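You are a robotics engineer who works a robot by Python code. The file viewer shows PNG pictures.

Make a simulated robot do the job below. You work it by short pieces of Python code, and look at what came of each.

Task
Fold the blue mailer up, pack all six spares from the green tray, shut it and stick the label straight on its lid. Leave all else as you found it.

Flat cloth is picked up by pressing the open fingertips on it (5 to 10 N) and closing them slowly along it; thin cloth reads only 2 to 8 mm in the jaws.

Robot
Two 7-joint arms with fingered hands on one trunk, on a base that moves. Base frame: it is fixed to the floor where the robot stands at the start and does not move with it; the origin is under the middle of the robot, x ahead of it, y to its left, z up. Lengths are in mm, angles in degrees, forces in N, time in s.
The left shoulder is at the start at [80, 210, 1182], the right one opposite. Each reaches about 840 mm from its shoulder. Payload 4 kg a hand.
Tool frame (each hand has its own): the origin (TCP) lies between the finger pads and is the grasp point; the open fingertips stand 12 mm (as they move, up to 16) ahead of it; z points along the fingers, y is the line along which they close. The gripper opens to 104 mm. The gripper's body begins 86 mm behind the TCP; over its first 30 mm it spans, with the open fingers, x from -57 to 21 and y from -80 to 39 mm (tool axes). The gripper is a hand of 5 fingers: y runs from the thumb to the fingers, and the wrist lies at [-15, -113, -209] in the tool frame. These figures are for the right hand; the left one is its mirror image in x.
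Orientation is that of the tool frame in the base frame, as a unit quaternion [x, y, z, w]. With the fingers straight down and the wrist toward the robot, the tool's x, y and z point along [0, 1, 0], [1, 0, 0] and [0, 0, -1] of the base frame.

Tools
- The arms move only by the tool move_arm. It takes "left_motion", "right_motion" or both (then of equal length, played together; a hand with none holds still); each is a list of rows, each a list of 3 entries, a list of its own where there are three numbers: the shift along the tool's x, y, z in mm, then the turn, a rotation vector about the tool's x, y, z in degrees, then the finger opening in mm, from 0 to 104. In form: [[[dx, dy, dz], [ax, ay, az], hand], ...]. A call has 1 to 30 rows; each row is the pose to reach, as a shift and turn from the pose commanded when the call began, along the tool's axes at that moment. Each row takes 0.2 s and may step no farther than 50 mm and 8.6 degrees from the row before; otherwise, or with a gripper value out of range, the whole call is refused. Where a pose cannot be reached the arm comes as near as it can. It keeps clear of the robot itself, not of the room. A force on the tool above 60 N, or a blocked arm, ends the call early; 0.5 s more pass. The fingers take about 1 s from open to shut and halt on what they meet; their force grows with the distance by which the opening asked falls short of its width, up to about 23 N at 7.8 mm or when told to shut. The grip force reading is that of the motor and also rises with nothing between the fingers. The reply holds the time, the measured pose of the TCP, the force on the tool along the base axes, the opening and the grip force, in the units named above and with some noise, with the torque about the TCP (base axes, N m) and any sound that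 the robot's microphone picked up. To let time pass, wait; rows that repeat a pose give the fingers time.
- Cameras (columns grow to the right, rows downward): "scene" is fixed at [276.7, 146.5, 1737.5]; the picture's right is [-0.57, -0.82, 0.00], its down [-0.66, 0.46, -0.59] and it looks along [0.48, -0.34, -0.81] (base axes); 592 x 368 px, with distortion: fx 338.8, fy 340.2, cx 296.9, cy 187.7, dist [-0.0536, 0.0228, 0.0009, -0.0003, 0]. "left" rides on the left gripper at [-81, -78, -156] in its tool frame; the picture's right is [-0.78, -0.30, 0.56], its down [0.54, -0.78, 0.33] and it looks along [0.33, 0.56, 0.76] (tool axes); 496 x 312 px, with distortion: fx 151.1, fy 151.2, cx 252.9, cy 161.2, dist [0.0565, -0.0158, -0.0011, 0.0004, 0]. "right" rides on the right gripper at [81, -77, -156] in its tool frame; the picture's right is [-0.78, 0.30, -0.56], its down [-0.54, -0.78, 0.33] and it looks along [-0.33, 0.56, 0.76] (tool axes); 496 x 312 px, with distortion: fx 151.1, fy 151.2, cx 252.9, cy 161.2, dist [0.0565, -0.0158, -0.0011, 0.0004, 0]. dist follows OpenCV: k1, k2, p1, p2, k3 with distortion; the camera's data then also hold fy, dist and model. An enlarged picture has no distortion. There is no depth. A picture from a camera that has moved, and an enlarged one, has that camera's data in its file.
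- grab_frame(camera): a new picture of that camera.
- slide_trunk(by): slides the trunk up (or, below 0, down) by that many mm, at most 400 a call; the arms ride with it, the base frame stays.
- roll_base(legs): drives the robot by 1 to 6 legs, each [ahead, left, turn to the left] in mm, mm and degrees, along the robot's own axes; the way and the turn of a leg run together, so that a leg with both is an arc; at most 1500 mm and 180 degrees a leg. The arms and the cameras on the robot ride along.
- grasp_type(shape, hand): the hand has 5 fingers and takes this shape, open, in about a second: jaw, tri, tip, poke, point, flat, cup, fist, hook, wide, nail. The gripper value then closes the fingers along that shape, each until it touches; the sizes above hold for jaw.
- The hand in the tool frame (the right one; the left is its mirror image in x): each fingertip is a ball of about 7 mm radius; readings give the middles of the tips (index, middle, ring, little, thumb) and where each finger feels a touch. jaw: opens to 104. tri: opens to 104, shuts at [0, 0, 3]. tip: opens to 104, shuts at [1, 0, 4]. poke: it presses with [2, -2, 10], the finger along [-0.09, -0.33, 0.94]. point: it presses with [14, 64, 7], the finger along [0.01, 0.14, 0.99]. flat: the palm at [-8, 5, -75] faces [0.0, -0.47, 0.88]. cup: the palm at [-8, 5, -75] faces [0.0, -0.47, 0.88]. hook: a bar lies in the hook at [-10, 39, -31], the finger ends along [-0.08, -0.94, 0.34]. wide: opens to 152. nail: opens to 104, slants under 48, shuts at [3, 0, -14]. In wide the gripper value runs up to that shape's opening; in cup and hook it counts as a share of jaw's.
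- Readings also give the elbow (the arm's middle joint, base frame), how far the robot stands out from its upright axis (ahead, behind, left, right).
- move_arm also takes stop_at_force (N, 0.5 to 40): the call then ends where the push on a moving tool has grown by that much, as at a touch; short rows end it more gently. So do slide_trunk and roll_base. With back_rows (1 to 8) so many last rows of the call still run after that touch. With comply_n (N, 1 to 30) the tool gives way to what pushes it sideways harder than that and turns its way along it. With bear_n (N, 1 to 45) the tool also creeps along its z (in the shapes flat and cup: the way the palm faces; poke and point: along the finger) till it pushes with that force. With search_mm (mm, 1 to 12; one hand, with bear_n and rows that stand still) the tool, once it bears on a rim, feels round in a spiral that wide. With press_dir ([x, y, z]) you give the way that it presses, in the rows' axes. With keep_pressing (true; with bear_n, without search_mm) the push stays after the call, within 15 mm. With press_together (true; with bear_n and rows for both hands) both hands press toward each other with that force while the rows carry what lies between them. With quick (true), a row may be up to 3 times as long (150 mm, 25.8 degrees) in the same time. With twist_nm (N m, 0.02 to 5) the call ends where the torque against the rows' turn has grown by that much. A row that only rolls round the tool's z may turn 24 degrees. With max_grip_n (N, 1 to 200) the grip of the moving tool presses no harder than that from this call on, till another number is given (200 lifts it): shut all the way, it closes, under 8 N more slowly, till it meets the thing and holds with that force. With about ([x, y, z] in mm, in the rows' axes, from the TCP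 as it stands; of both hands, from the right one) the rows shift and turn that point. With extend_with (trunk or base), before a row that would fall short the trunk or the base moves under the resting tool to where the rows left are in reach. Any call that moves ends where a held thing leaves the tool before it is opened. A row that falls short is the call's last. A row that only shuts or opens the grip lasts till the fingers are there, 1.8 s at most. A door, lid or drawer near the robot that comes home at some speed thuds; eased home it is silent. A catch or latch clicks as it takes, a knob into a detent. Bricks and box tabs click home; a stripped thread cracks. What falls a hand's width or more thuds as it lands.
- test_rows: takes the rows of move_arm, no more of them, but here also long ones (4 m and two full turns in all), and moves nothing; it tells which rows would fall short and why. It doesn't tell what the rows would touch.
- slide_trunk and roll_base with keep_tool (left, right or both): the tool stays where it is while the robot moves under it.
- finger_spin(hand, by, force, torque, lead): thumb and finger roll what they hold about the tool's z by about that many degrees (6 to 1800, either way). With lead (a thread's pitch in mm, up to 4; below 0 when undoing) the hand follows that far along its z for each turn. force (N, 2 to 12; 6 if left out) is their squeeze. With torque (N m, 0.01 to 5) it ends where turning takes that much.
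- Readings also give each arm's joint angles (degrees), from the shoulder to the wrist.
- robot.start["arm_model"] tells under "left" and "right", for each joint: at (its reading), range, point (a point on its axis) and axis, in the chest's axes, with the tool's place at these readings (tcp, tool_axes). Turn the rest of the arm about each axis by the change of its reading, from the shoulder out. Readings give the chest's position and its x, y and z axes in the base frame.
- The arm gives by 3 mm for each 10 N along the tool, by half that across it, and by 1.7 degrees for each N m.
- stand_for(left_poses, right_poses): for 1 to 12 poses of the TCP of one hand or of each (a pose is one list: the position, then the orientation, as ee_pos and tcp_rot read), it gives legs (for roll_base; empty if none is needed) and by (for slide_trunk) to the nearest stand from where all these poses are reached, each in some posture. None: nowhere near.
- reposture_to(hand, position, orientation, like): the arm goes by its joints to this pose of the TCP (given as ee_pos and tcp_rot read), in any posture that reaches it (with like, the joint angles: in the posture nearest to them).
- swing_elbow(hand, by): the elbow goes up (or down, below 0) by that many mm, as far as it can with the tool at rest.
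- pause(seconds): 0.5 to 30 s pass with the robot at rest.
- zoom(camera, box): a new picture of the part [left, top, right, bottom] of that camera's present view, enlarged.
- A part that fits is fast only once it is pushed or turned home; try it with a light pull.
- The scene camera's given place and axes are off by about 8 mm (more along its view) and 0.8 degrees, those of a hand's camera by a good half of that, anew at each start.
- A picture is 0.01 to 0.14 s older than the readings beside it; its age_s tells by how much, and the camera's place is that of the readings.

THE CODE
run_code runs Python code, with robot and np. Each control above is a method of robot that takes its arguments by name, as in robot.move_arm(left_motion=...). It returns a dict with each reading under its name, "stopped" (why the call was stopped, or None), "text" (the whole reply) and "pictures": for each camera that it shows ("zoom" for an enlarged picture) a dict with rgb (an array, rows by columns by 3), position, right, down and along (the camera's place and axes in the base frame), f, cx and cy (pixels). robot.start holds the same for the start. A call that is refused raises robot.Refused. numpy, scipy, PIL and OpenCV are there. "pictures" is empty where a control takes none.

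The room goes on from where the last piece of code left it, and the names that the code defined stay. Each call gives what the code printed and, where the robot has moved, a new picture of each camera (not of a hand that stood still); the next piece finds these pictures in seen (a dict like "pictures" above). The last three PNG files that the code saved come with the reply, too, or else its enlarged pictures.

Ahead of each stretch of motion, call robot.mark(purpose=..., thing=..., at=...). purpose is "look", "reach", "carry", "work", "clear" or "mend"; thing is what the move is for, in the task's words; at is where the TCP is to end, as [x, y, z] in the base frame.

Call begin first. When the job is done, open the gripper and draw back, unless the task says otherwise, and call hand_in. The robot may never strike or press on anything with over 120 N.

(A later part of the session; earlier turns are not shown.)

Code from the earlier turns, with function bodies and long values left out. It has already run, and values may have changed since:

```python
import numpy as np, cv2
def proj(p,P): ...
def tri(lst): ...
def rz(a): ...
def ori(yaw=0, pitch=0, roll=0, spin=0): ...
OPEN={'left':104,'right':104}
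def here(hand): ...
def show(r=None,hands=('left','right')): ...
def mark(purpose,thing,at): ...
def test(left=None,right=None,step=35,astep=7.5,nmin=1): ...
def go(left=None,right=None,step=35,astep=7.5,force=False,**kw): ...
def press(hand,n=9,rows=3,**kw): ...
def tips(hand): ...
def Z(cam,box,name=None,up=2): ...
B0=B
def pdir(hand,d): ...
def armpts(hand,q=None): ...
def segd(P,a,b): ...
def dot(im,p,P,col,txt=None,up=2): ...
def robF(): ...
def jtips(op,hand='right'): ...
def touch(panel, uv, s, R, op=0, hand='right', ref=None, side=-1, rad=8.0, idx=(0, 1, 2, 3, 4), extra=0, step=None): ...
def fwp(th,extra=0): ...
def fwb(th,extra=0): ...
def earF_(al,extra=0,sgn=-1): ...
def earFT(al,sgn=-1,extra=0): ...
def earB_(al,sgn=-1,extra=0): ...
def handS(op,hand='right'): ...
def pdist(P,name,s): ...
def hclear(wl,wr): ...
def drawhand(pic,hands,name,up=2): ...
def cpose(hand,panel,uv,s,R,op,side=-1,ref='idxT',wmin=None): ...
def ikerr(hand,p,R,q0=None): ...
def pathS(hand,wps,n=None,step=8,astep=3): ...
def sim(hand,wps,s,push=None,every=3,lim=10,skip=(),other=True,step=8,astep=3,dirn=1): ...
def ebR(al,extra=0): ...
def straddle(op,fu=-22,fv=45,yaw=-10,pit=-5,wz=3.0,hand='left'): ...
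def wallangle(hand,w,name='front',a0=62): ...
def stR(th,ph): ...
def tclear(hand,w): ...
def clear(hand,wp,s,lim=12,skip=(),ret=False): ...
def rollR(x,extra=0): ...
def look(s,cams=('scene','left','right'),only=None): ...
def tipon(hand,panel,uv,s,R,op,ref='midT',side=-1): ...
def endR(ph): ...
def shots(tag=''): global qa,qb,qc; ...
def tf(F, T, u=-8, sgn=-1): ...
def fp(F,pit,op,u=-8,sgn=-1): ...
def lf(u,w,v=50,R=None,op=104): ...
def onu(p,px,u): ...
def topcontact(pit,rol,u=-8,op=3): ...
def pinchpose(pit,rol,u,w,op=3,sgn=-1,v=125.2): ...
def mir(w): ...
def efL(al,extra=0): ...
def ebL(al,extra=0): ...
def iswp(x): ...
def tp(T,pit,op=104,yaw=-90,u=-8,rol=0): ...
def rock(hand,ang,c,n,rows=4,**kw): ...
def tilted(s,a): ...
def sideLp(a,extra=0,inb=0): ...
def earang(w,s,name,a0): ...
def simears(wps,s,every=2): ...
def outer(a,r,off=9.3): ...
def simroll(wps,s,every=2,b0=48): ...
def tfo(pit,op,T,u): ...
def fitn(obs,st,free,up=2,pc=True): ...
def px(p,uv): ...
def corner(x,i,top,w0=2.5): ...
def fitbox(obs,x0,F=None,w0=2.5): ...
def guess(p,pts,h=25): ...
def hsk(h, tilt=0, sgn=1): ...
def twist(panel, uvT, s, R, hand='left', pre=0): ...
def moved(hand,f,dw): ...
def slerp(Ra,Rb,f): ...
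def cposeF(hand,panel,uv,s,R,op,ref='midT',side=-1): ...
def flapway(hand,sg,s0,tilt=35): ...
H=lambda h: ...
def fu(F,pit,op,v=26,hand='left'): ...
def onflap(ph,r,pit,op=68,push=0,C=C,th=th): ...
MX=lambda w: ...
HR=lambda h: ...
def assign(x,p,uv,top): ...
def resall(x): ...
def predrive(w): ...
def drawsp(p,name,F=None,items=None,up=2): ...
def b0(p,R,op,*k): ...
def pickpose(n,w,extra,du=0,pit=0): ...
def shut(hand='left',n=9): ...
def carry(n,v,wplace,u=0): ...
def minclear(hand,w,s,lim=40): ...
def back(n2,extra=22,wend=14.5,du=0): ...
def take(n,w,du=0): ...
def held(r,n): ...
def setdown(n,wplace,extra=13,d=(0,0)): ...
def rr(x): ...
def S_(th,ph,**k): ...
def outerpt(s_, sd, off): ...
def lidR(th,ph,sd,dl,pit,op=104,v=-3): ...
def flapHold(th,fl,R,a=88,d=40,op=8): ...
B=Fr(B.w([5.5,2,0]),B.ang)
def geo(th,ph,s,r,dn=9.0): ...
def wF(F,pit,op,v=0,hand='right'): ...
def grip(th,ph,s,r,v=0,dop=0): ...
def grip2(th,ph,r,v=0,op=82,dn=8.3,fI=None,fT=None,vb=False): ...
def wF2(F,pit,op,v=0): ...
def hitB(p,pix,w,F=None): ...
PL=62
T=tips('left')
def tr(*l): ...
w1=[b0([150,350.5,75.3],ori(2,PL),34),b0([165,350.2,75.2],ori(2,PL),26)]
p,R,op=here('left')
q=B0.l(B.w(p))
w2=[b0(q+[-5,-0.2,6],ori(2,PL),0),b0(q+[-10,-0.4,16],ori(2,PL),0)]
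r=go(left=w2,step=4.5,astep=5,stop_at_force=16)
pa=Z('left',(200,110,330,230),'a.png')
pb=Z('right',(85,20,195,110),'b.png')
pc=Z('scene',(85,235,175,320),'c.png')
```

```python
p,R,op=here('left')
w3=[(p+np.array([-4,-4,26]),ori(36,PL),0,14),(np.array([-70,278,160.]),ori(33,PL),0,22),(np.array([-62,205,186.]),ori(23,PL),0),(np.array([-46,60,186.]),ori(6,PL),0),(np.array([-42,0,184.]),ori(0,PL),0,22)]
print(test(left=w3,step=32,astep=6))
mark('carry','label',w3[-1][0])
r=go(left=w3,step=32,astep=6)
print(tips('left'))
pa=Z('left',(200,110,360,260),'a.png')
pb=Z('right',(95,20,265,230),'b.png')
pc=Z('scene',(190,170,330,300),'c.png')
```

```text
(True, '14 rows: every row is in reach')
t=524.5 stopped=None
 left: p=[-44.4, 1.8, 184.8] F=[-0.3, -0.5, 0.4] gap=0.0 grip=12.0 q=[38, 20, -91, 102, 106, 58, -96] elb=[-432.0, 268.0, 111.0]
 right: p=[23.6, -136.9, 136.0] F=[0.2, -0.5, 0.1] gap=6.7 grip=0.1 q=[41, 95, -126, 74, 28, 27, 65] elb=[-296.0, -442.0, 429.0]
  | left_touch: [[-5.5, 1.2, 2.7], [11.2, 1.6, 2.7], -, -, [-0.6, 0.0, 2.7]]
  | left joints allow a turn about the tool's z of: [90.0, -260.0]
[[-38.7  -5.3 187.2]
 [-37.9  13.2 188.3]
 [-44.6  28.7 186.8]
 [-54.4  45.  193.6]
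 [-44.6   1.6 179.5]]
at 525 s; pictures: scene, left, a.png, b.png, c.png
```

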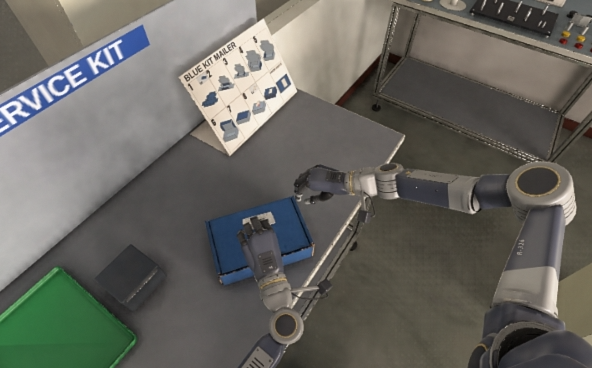

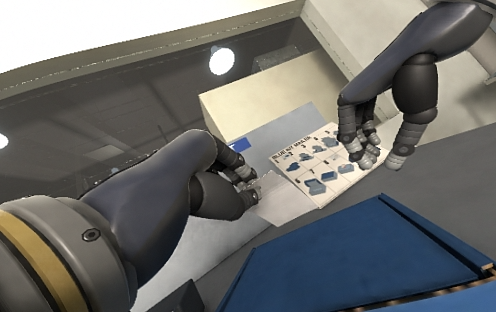

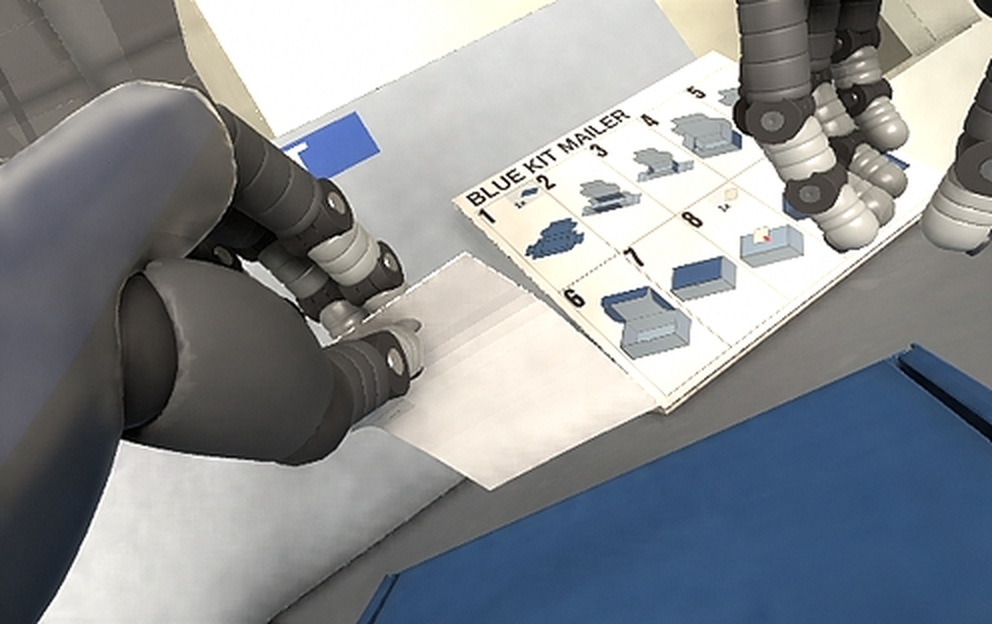

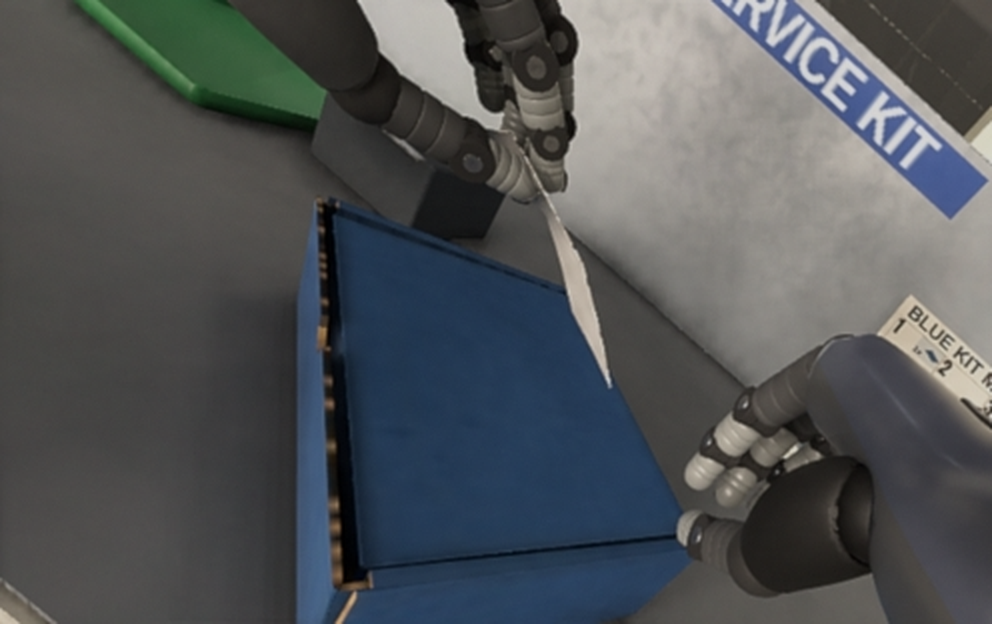

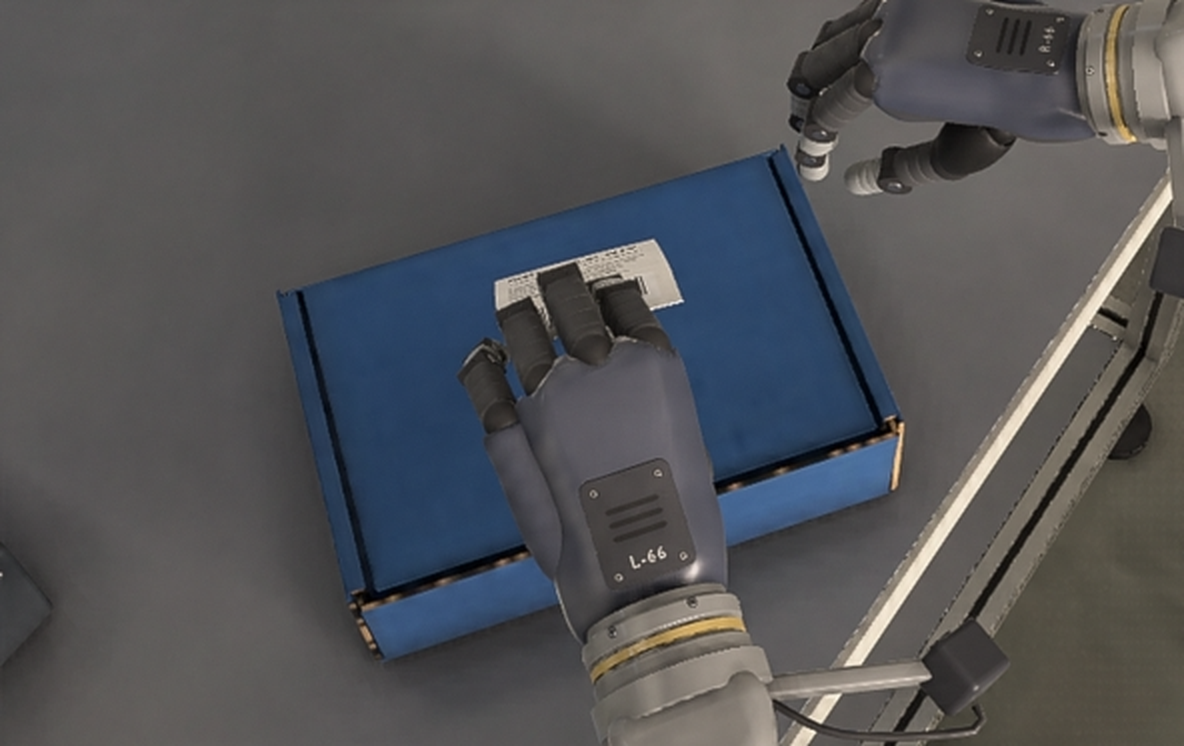

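```python
qa=Z('left',(240,160,325,235),'a.png')
qb=Z('right',(165,50,245,160),'b.png')
qc=Z('scene',(228,197,288,242),'c.png')
```

```text
at 525 s; pictures: a.png, b.png, c.png
```

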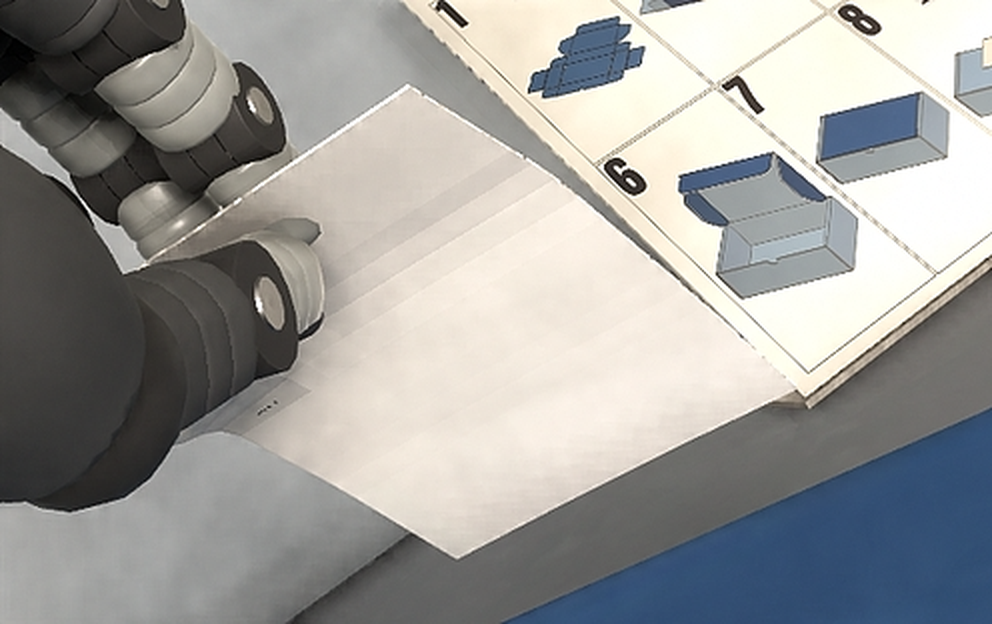

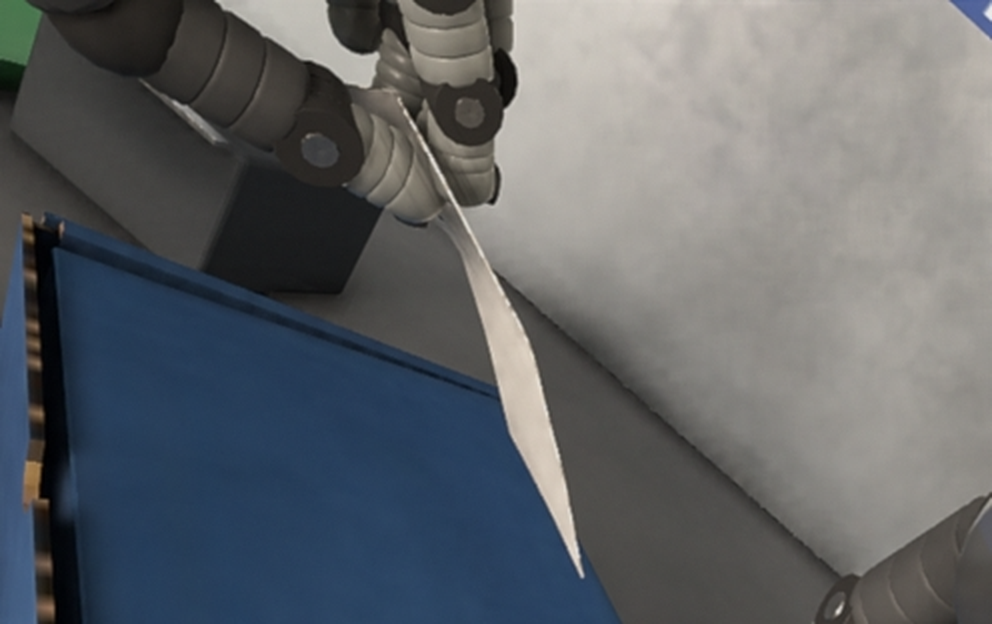

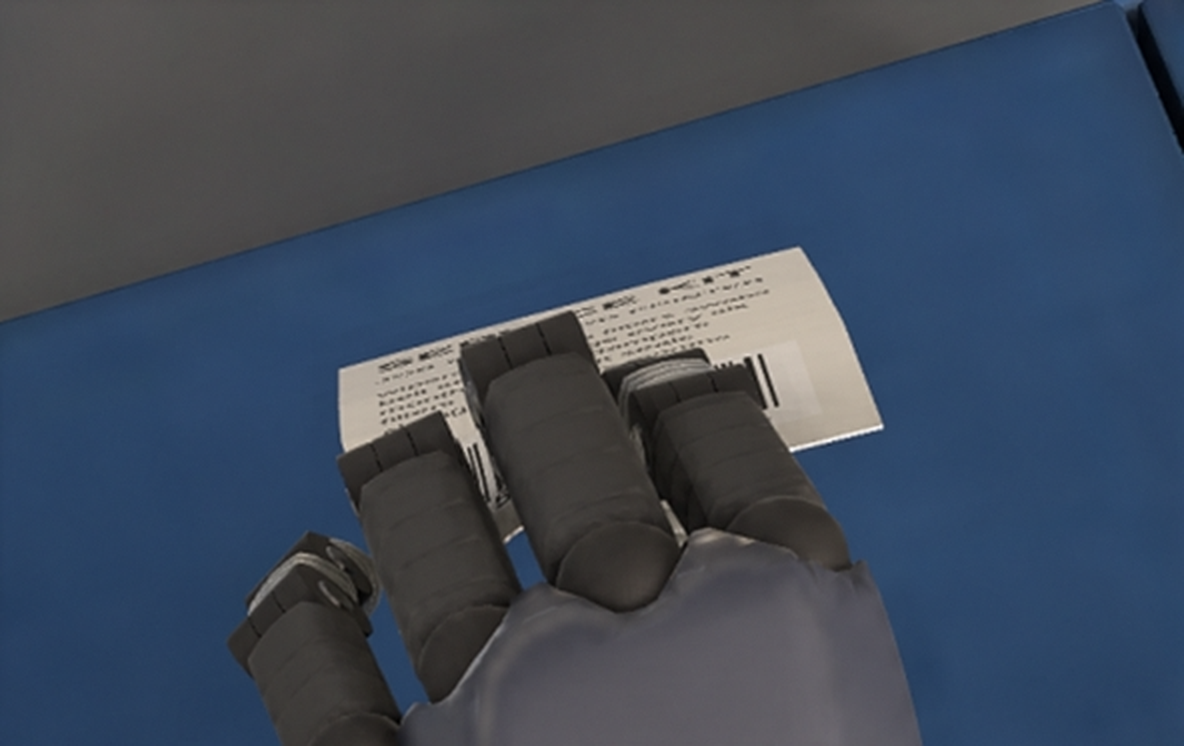

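```python
C={}
for k,l in dict(fl=[(qa,(456,558)),(qb,(509,432)),(qc,(338,369))],fr=[(qa,(793,391)),(qb,(583,577)),(qc,(800,247))],nr=[(qa,(408,86)),(qb,(398,96)),(qc,(884,428))]).items():
    o=tr(*l); C[k]=B.l(o[0]); print(k,C[k],o[1])
    for pair in ((0,1),(0,2),(1,2)):
        o=tr(l[pair[0]],l[pair[1]]); print('    ',pair,B.l(o[0]),o[1])
e=C['fl']-C['fr']; print('edge',e,np.linalg.norm(e),'yaw',np.degrees(np.arctan2(-e[0],e[1])),'roll',np.degrees(np.arctan2(e[2],e[1])))
d=C['fr']-C['nr']; print('side',d,np.linalg.norm(d))
print(here('left'))
```

```text
fl [ 30.7  31.2 109.6] [0.8 1.  0.3]
     (0, 1) [ 31.4  31.7 109.4] [0.9 0.9]
     (0, 2) [ 30.8  31.1 108.7] [0. 0.]
     (1, 2) [ 30.3  31.1 110.5] [0.5 0.5]
fr [ 26.  -44.3 112.8] [1.  1.3 0.7]
     (0, 1) [ 28.1 -43.1 112. ] [0.8 0.8]
     (0, 2) [ 25.5 -44.3 112.3] [0.5 0.5]
     (1, 2) [ 25.4 -44.9 114.1] [0.8 0.8]
nr [-62.7 -35.6 196.5] [6.1 5.8 3.1]
     (0, 1) [-66.8 -38.  196.1] [5.4 5.4]
     (0, 2) [-55.9 -36.4 191.1] [0. 0.]
     (1, 2) [-64.5 -34.4 201.8] [2.1 2.1]
edge [ 4.7 75.5 -3.2] 75.677803879341 yaw -3.570723011173756 roll -2.4281555690846073
side [ 88.6  -8.7 -83.7] 122.20756932367154
(array([-44.4,   1.8, 184.8]), array([[-0. ,  0.5,  0.9],
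       [ 1. ,  0. ,  0. ],
       [-0. ,  0.9, -0.5]]), 0.0)
at 525 s; pictures: none, as the robot has not moved
```

```python
from scipy.spatial.transform import Rotation as Rot
p,R,op=here('left')
eu=e/np.linalg.norm(e); ax=np.cross(eu,[0,1,0]); Rc=Rot.from_rotvec(ax/np.linalg.norm(ax)*np.arcsin(np.linalg.norm(ax))).as_matrix()
RLab=Rc@R
far=Rc@((C['fl']+C['fr'])/2-p); print(far, Rc@e, Rc@(np.array([-55.9,-36.4,191.1])+e/2-p))
UF=54.5
pA=np.array([UF,0,77.5+11])-far; print(pA)
path=[(np.array([UF-x,pA[1],77.5+h]),RLab,0) for h,x in ((73.6,73.3),(60,83.5),(50,89.5),(35,96),(24,98.7))]
print(test(left=[(pA,RLab,0)]+path,step=12))
mark('carry','label',pA)
r=go(left=[(pA,RLab,0)],step=9,astep=2)
qa=Z('left',(240,160,335,250),'a.png')
qb=Z('right',(165,50,265,190),'b.png')
qc=Z('scene',(215,190,305,260),'c.png')
```

```text
[ 73.   -0.7 -73.8] [-0.  75.7 -0. ] [-9.1 -1.3  4.7]
[-18.5   0.7 162.3]
(True, '9 rows: every row is in reach')
t=525.8 stopped=None
 left: p=[-15.7, 0.9, 162.3] F=[0.7, 0.2, -0.3] gap=0.0 grip=12.0 q=[27, 24, -83, 93, 107, 62, -94] elb=[-402.0, 260.0, 121.0]
 right: p=[23.3, -135.8, 135.8] F=[0.3, 0.2, -0.4] gap=6.7 grip=0.0 q=[41, 95, -126, 74, 28, 27, 65] elb=[-296.0, -442.0, 429.0]
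  | left_touch: [[-6.0, 1.2, 2.6], [11.5, 0.7, 2.4], -, -, [0.1, -0.2, 3.0]]
  | left joints allow a turn about the tool's z of: [70.0, -260.0]
at 526 s; pictures: scene, left, a.png, b.png, c.png
```

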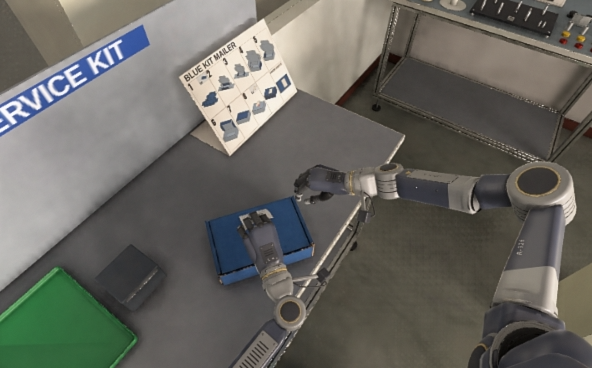

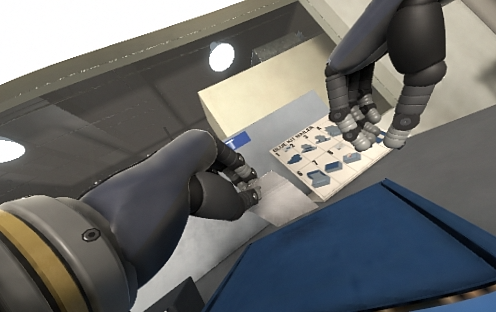

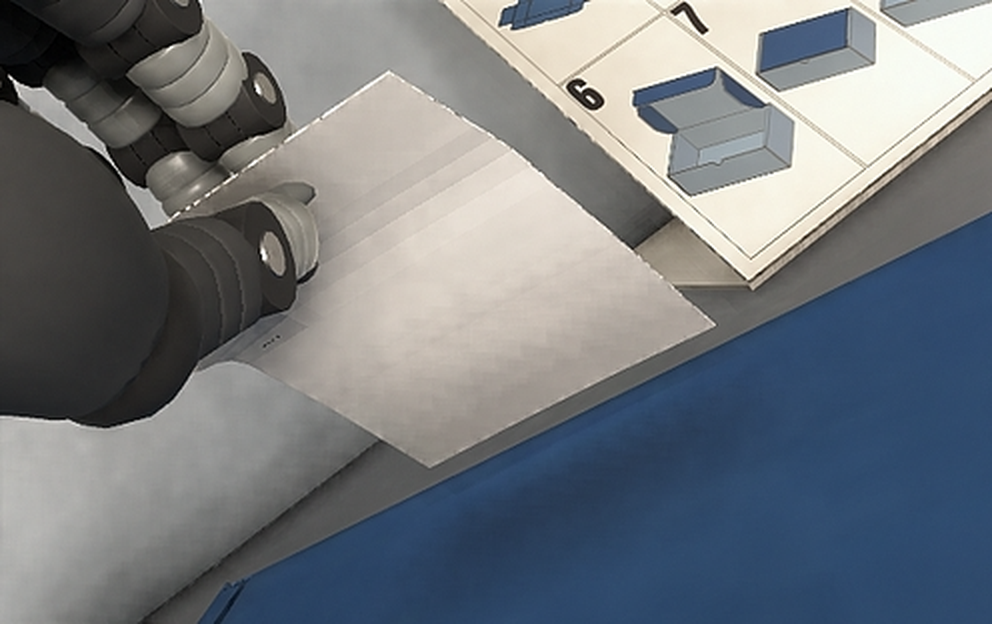

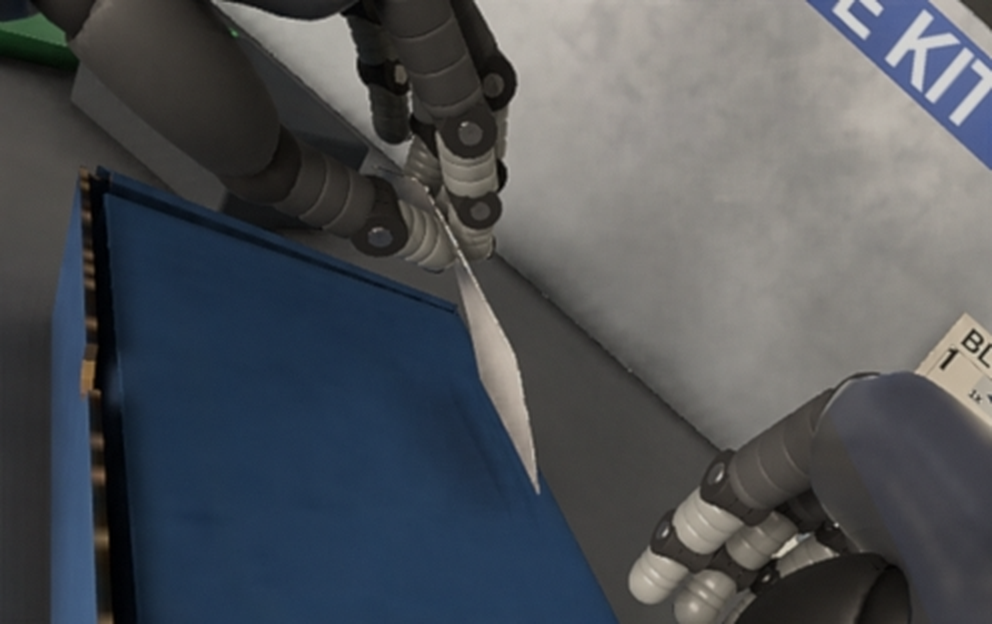

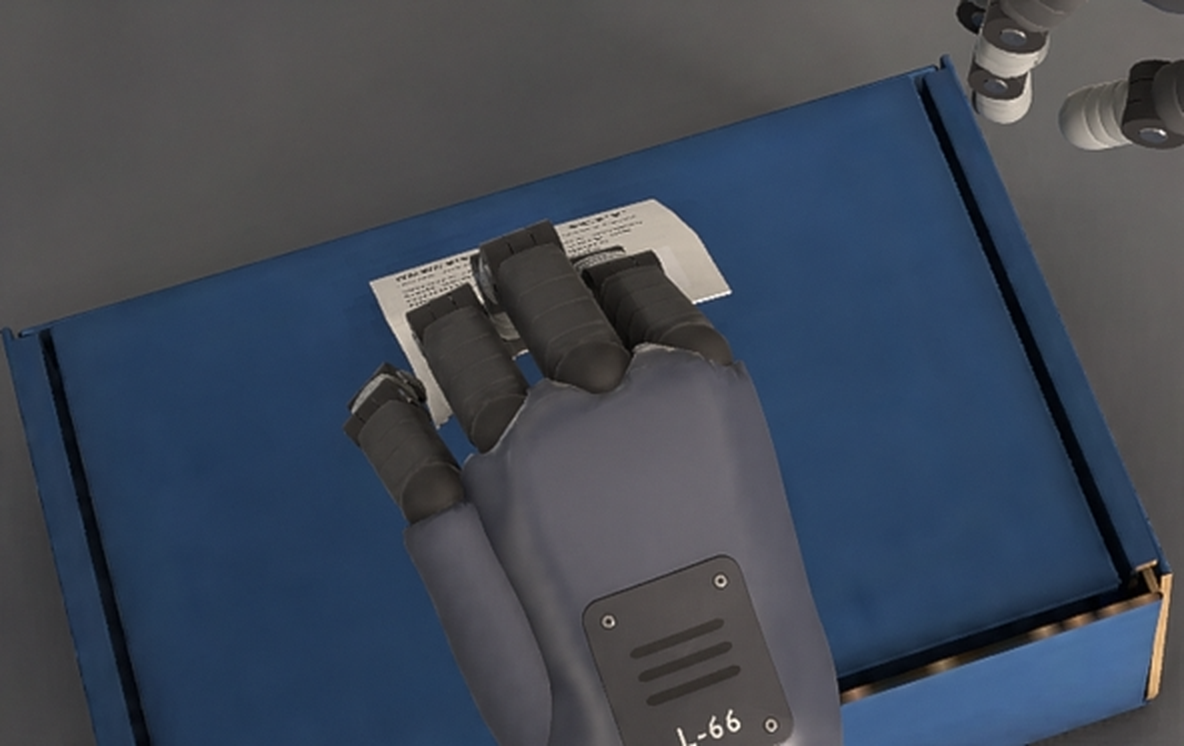

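```python
C={}
for k,l in dict(fl=[(qa,(430,467)),(qb,(482,380)),(qc,(369,282))],fr=[(qa,(717,324)),(qb,(539,493)),(qc,(656,199))],nr=[(qa,(389,71)),(qc,(732,293))]).items():
    o=tr(*l); C[k]=B.l(o[0]); print(k,C[k],o[1])
e=C['fl']-C['fr']; print('edge',e,np.linalg.norm(e),'yaw',np.degrees(np.arctan2(-e[0],e[1])),'roll',np.degrees(np.arctan2(e[2],e[1])))
d=C['fr']-C['nr']; print('side',d,np.linalg.norm(d))
print('scene only',[hitB(qc,x,w) for x,w in (((369,282),88),((656,199),88),((50,328),78),((915,76),78),((1120,582),73.5))])
print('lid bl', B.l(tr((qa,(247,579)),(qc,(50,328)),(qb,(452,313)))[0]))
print('left-cam hinge',hitB(qa,(247,579),78),hitB(qa,(990,213),78))
```

```text
fl [56.  37.5 87.8] [0.7 0.7 0.4]
fr [ 54.4 -39.   88.8] [0.3 0.3 0.1]
nr [-26.5 -38.3 168.4] [0.2 0.2]
edge [ 1.6 76.5 -1. ] 76.53064745577417 yaw -1.2252574233956304 roll -0.7488570170684745
side [ 80.9  -0.7 -79.6] 113.50070484362642
scene only [array([55.5, 37.8, 88. ]), array([ 54.9, -39. ,  88. ]), array([ 76.1, 118.3,  78. ]), array([  75.6, -117.9,   78. ]), array([ -82.5, -116.4,   73.5])]
lid bl [ 76.1 118.2  76.2]
left-cam hinge [ 73.4 115.2  78. ] [ 75.6 -93.7  78. ]
at 526 s; pictures: none, as the robot has not moved
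```

```python
RLab=rz(0.5)@RLab if rz(0.5).shape==(3,3) else RLab
print(rz(0.5))
UF=54.0
path=[(np.array([UF-x,0.8,77.5+h]),RLab,0) for h,x in ((74,71.2),(67,77.6),(60,83.2),(50,89.3),(42,93.2),(34,96.1),(25,98.4))]
mark('carry','label',path[-1][0])
r=go(left=path,step=9,astep=2)
qa=Z('left',(230,140,345,250),'a.png')
qb=Z('right',(115,70,245,200),'b.png')
qc=Z('scene',(205,190,320,280),'c.png')
```

```text
[[ 1. -0.  0.]
 [ 0.  1.  0.]
 [ 0.  0.  1.]]
t=527.6 stopped=None
 left: p=[-47.2, 1.7, 102.7] F=[0.6, 0.1, -0.7] gap=0.0 grip=12.3 q=[36, 18, -95, 86, 95, 63, -82] elb=[-436.0, 258.0, 106.0]
 right: p=[23.2, -135.7, 135.8] F=[0.4, -0.2, -0.2] gap=6.7 grip=0.0 q=[41, 95, -126, 74, 28, 27, 65] elb=[-296.0, -442.0, 429.0]
  | left_touch: [[-6.0, 0.7, 2.8], [11.1, 1.3, 2.8], -, -, [-0.3, 0.8, 3.3]]
  | left joints allow a turn about the tool's z of: [90.0, -240.0]
at 528 s; pictures: scene, left, a.png, b.png, c.png
```

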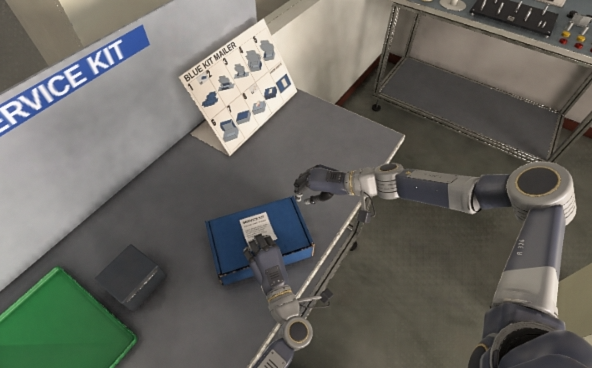

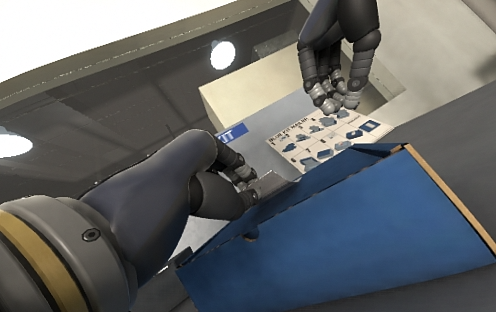

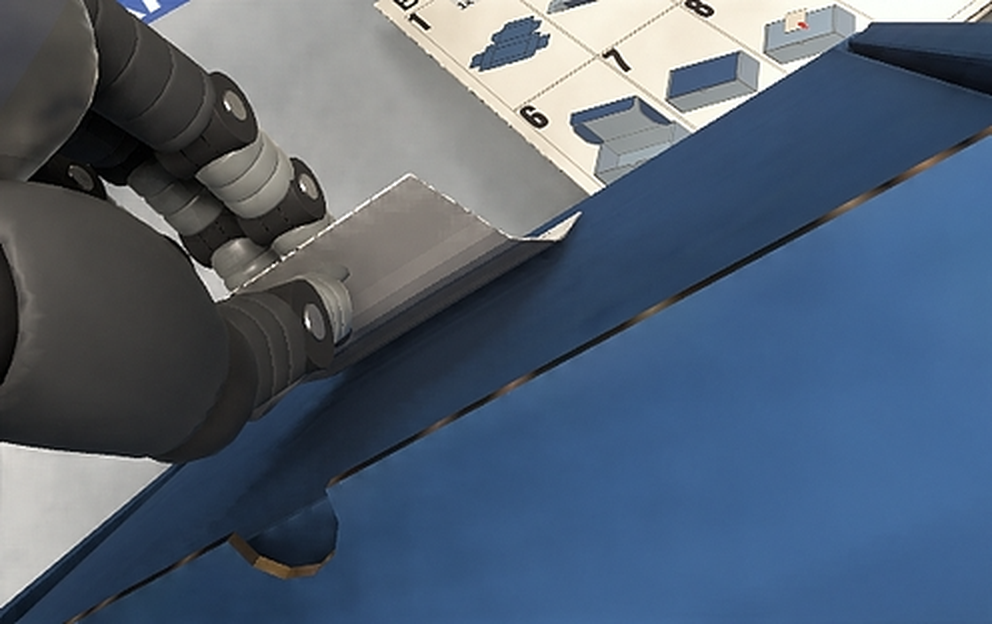

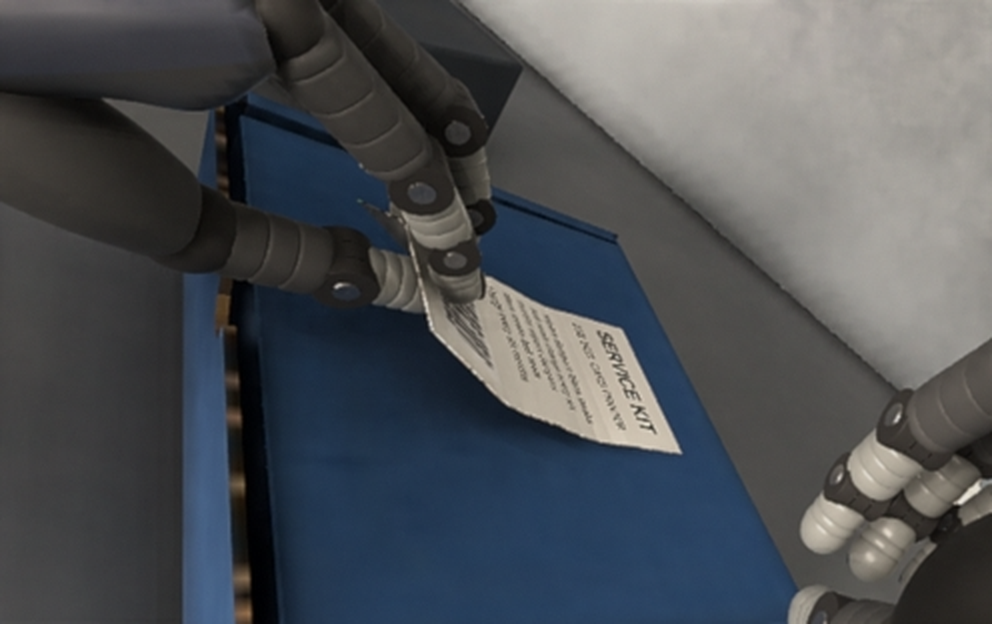

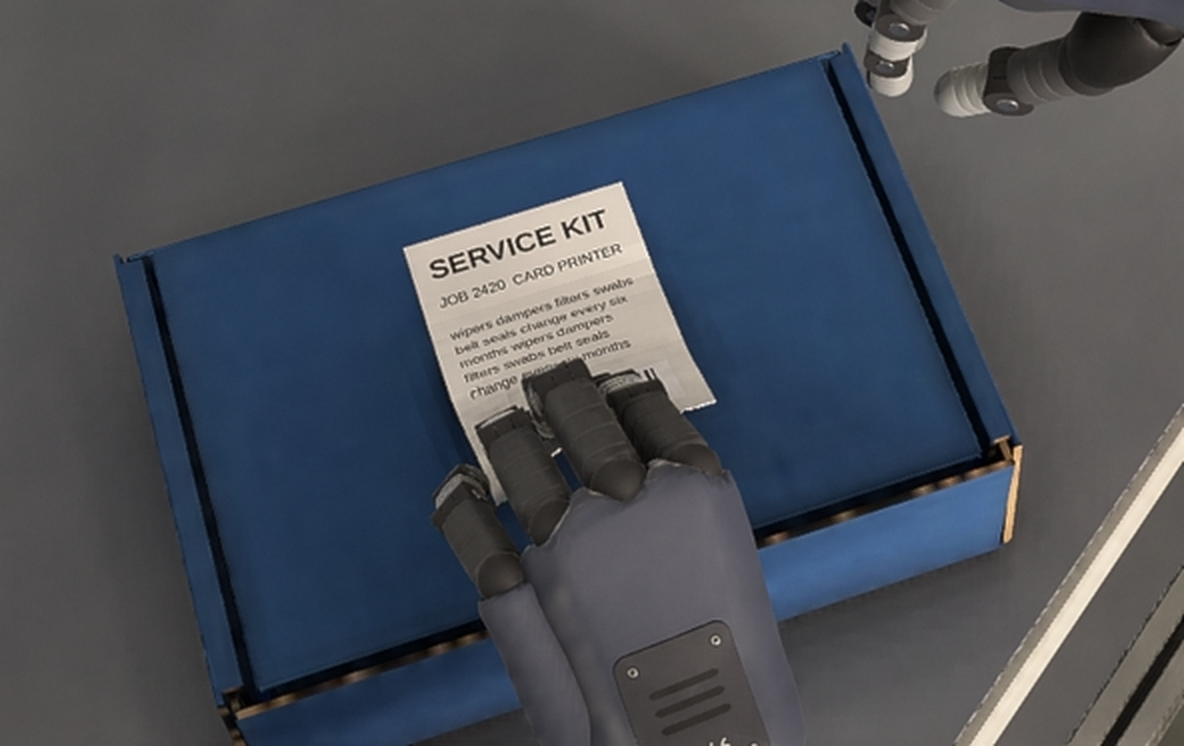

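```python
fl_,fr_=hitB(qc,(403,247),77.6),hitB(qc,(622,182),77.6)
bl,br,frr,fll=hitB(qc,(152,255),78),hitB(qc,(824,58),78),hitB(qc,(981,454),73.5),hitB(qc,(255,696),73.5)
print(fl_,fr_,bl,br,frr,fll)
print('yaw label',np.degrees(np.arctan2(-(fl_-fr_)[0],(fl_-fr_)[1])),'hinge',np.degrees(np.arctan2(-(bl-br)[0],(bl-br)[1])))
print('near right',B.l(tr((qa,(411,174)),(qc,(717,403)))[0]))
RS=ori(10,-2)
J=jtips(0,'right'); print(J, (RS@J.T).T)
def wS(u,v,dw=0,R=RS,op=0):
    # middle fingertip over (u,v), dw above touch
    J=jtips(op,'right'); wl_=75.8+u*0.028+0.4
    return (np.array([u,v,wl_+7.3+dw])-R@J[1],R,op)
wr7=[(np.array([38,-70,128.]),ori(32,14),2),wS(44,-8,22),wS(45,0,6)]
print(test(right=wr7+[wS(45,0,-2),wS(0,0,-2),wS(-58,0,-2)],step=30,astep=7))
for w in wr7+[wS(45,0),wS(20,0),wS(10,0),wS(0,0)]: print(w[0],hclear(here('left'),w))
```

```text
[51.1 38.8 77.6] [ 50.9 -37.3  77.6] [ 75.9 118.   78. ] [  75.9 -118.6   78. ] [ -83.1 -116.    73.5] [-84.3 119.6  73.5]
yaw label -0.08693487447918419 hinge -0.0026368789940779116
near right [-54.4 -37.8 106.8]
[[  6.   7.   4.]
 [-11.   7.   4.]
 [-27.   8.   0.]
 [-42.  10. -12.]
 [  0.  -8.   3.]] [[  5.7   7.1  -4.2]
 [  8.7  -9.6  -4.2]
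 [ 12.6 -25.2  -0.3]
 [ 17.5 -39.6  11.6]
 [ -8.   -1.4  -2.7]]
(True, '13 rows: every row is in reach')
[ 38. -70. 128.] (84.2, 'idx2', 'thb2')
[ 35.3   1.6 111. ] (42.8, 'idxT', 'thb2')
[36.3  9.6 95. ] (39.5, 'idxT', 'thb2')
[36.3  9.6 89. ] (37.5, 'idxT', 'thb2')
[11.3  9.6 88.3] (13.9, 'mid2', 'thb2')
[ 1.3  9.6 88. ] (4.6, 'mid2', 'thb2')
[-8.7  9.6 87.7] (-4.5, 'mid2', 'thb2')
at 528 s; pictures: scene
```

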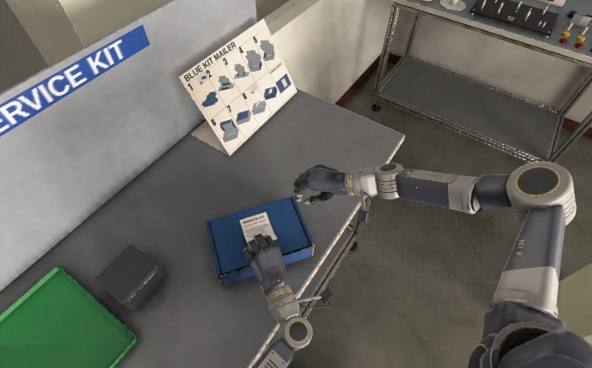

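```python
RS=ori(5,-4)
wr7=[(np.array([36,-72,128.]),ori(30,13),8),wS(44,-14,22,RS,8),wS(45,-8,5,RS,8)+(9,)]
print(test(right=wr7,step=26,astep=7))
print(hclear(here('left'),wS(45,-8,0,RS,8)),hclear(here('left'),wS(25,-8,0,RS,8)))
mark('reach','label',wr7[-1][0])
r=go(right=wr7,step=26,astep=7)
print(tips('right'))
qa=Z('left',(230,110,345,250),'a.png')
```

```text
(True, '11 rows: every row is in reach')
(33.2, 'idxT', 'thb2') (14.0, 'idxT', 'thb2')
t=530.8 stopped=None
 left: p=[-47.0, 2.1, 102.9] F=[-0.2, -0.3, -0.4] gap=0.0 grip=11.9 q=[35, 18, -95, 86, 95, 64, -82] elb=[-439.0, 258.0, 109.0]
 right: p=[32.3, 3.9, 94.6] F=[-0.1, 0.3, -0.3] gap=6.7 grip=0.0 q=[-1, 98, -123, 61, 81, -48, 68] elb=[-213.0, -244.0, 444.0]
  | left_touch: [[-6.3, 0.9, 3.0], [10.9, 1.1, 2.8], -, -, [0.5, -0.1, 3.4]]
  | right joints allow a turn about the tool's z of: [70.0, -90.0]
[[ 42.7  10.5  90. ]
 [ 43.8  -6.2  90. ]
 [ 45.8 -22.1  93.2]
 [ 50.6 -37.2 105.7]
 [ 20.1   3.2  92.8]]
at 531 s; pictures: scene, right, a.png
```

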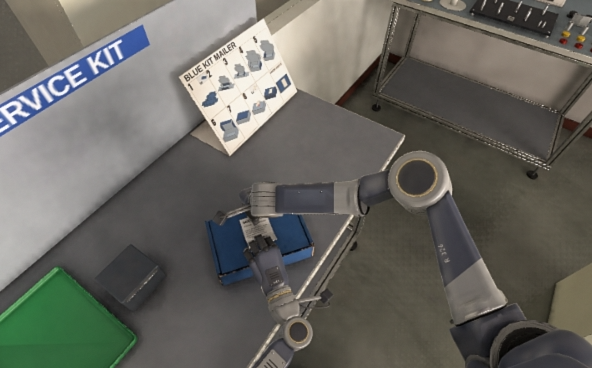

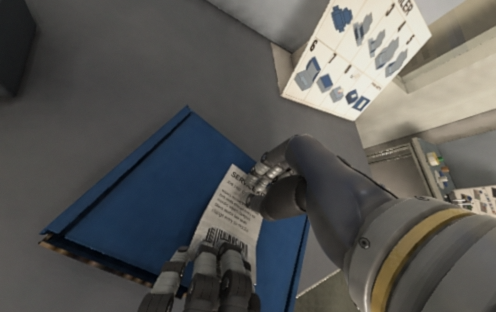

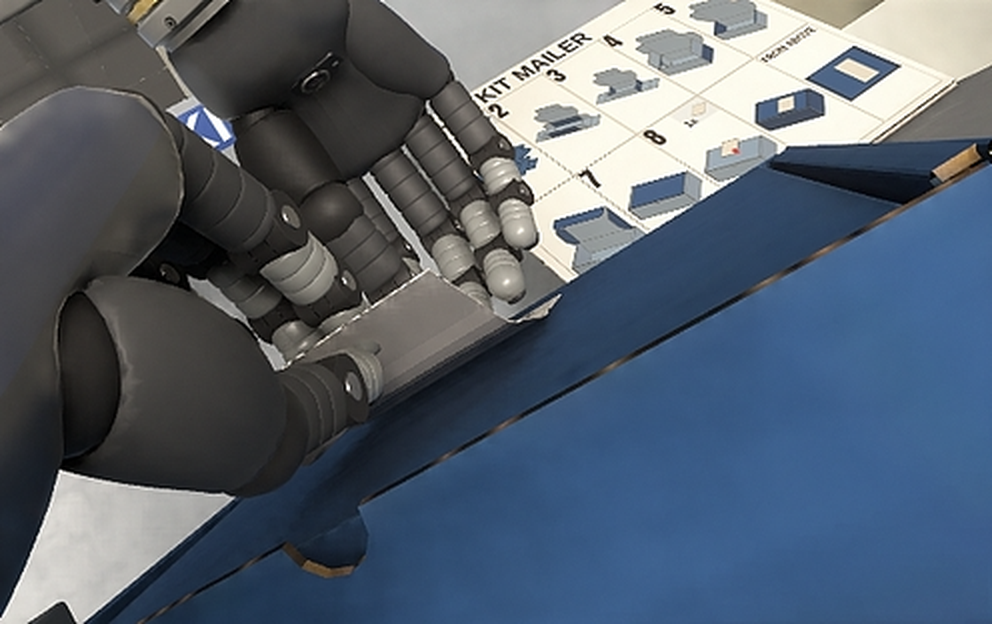

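```python
show()
print(here('left')[0],here('right')[0],OPEN)
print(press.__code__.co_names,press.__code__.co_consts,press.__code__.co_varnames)
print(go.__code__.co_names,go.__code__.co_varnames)
qb=Z('right',(150,130,310,290),'b.png')
```

```text
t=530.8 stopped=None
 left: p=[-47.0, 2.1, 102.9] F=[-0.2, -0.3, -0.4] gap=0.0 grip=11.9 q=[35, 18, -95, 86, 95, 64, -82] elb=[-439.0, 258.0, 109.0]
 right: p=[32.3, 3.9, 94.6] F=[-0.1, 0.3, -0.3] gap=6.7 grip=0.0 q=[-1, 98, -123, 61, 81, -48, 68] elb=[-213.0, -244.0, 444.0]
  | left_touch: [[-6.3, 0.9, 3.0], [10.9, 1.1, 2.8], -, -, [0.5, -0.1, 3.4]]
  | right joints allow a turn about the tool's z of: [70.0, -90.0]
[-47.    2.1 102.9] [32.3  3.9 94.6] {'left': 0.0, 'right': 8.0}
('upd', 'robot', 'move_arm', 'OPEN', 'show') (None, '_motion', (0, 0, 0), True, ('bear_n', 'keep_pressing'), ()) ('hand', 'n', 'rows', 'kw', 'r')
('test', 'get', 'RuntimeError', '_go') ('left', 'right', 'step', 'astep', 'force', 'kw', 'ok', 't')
at 531 s; pictures: b.png
```

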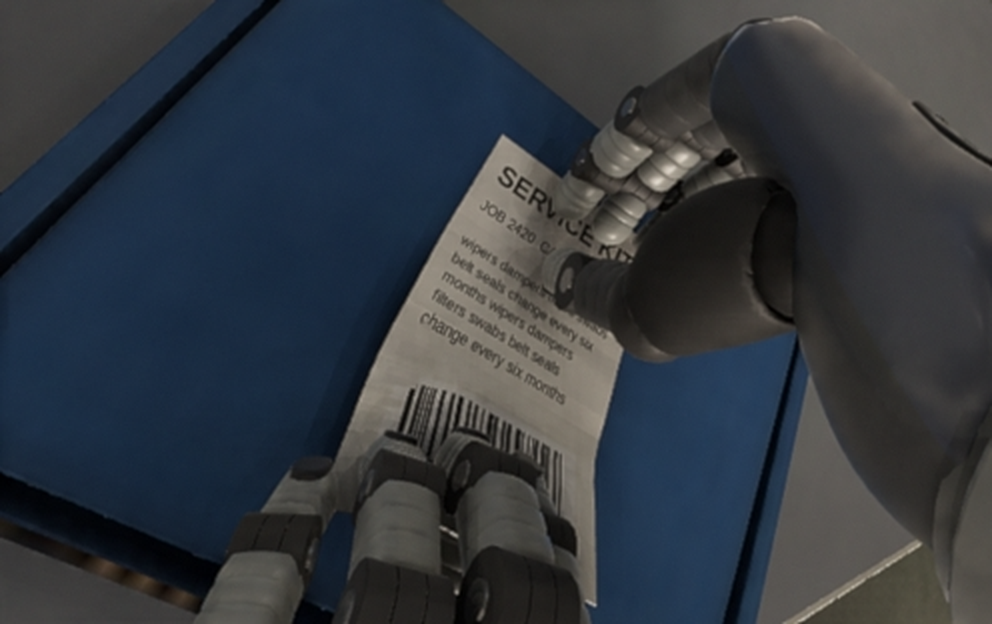

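```python
p,R,op=here('right')
tgt=p+np.array([2,-1.5,-5.5])
mark('work','label',tgt)
r=go(right=[(tgt,R,8)],step=3,astep=3,quiet=True)
r=press('right',6,rows=4,press_dir=pdir('right',[0,0,-1]))
print(tips('right'))
qa=Z('left',(230,110,345,250),'a.png')
qb=Z('right',(150,130,310,290),'b.png')
```

```text
t=533.0 stopped=None
 right: p=[34.7, 1.3, 90.5] F=[1.3, 0.7, 4.3] gap=8.3 grip=0.1 q=[-1, 97, -124, 61, 80, -47, 68] elb=[-211.0, -249.0, 440.0]
  | left_mean force: [-0.12, 0.34, -0.13]
  | left_touch: [[-7.2, 0.0, 3.3], [11.4, 1.1, 2.2], -, -, [-0.8, -0.3, 2.7]]
  | right_mean force: [0.65, 0.05, 4.24]
  | right_still pressing with: 6
  | right_touch: [[9.2, 10.3, 11.3], [-7.2, 8.1, 10.7], -, -, -]
  | right joints allow a turn about the tool's z of: [60.0, -80.0]
[[ 43.7   7.5  87.2]
 [ 46.3  -8.8  86. ]
 [ 48.2 -24.7  89.2]
 [ 53.  -39.8 101.7]
 [ 22.6   0.6  88.7]]
at 533 s; pictures: scene, right, a.png, b.png
```

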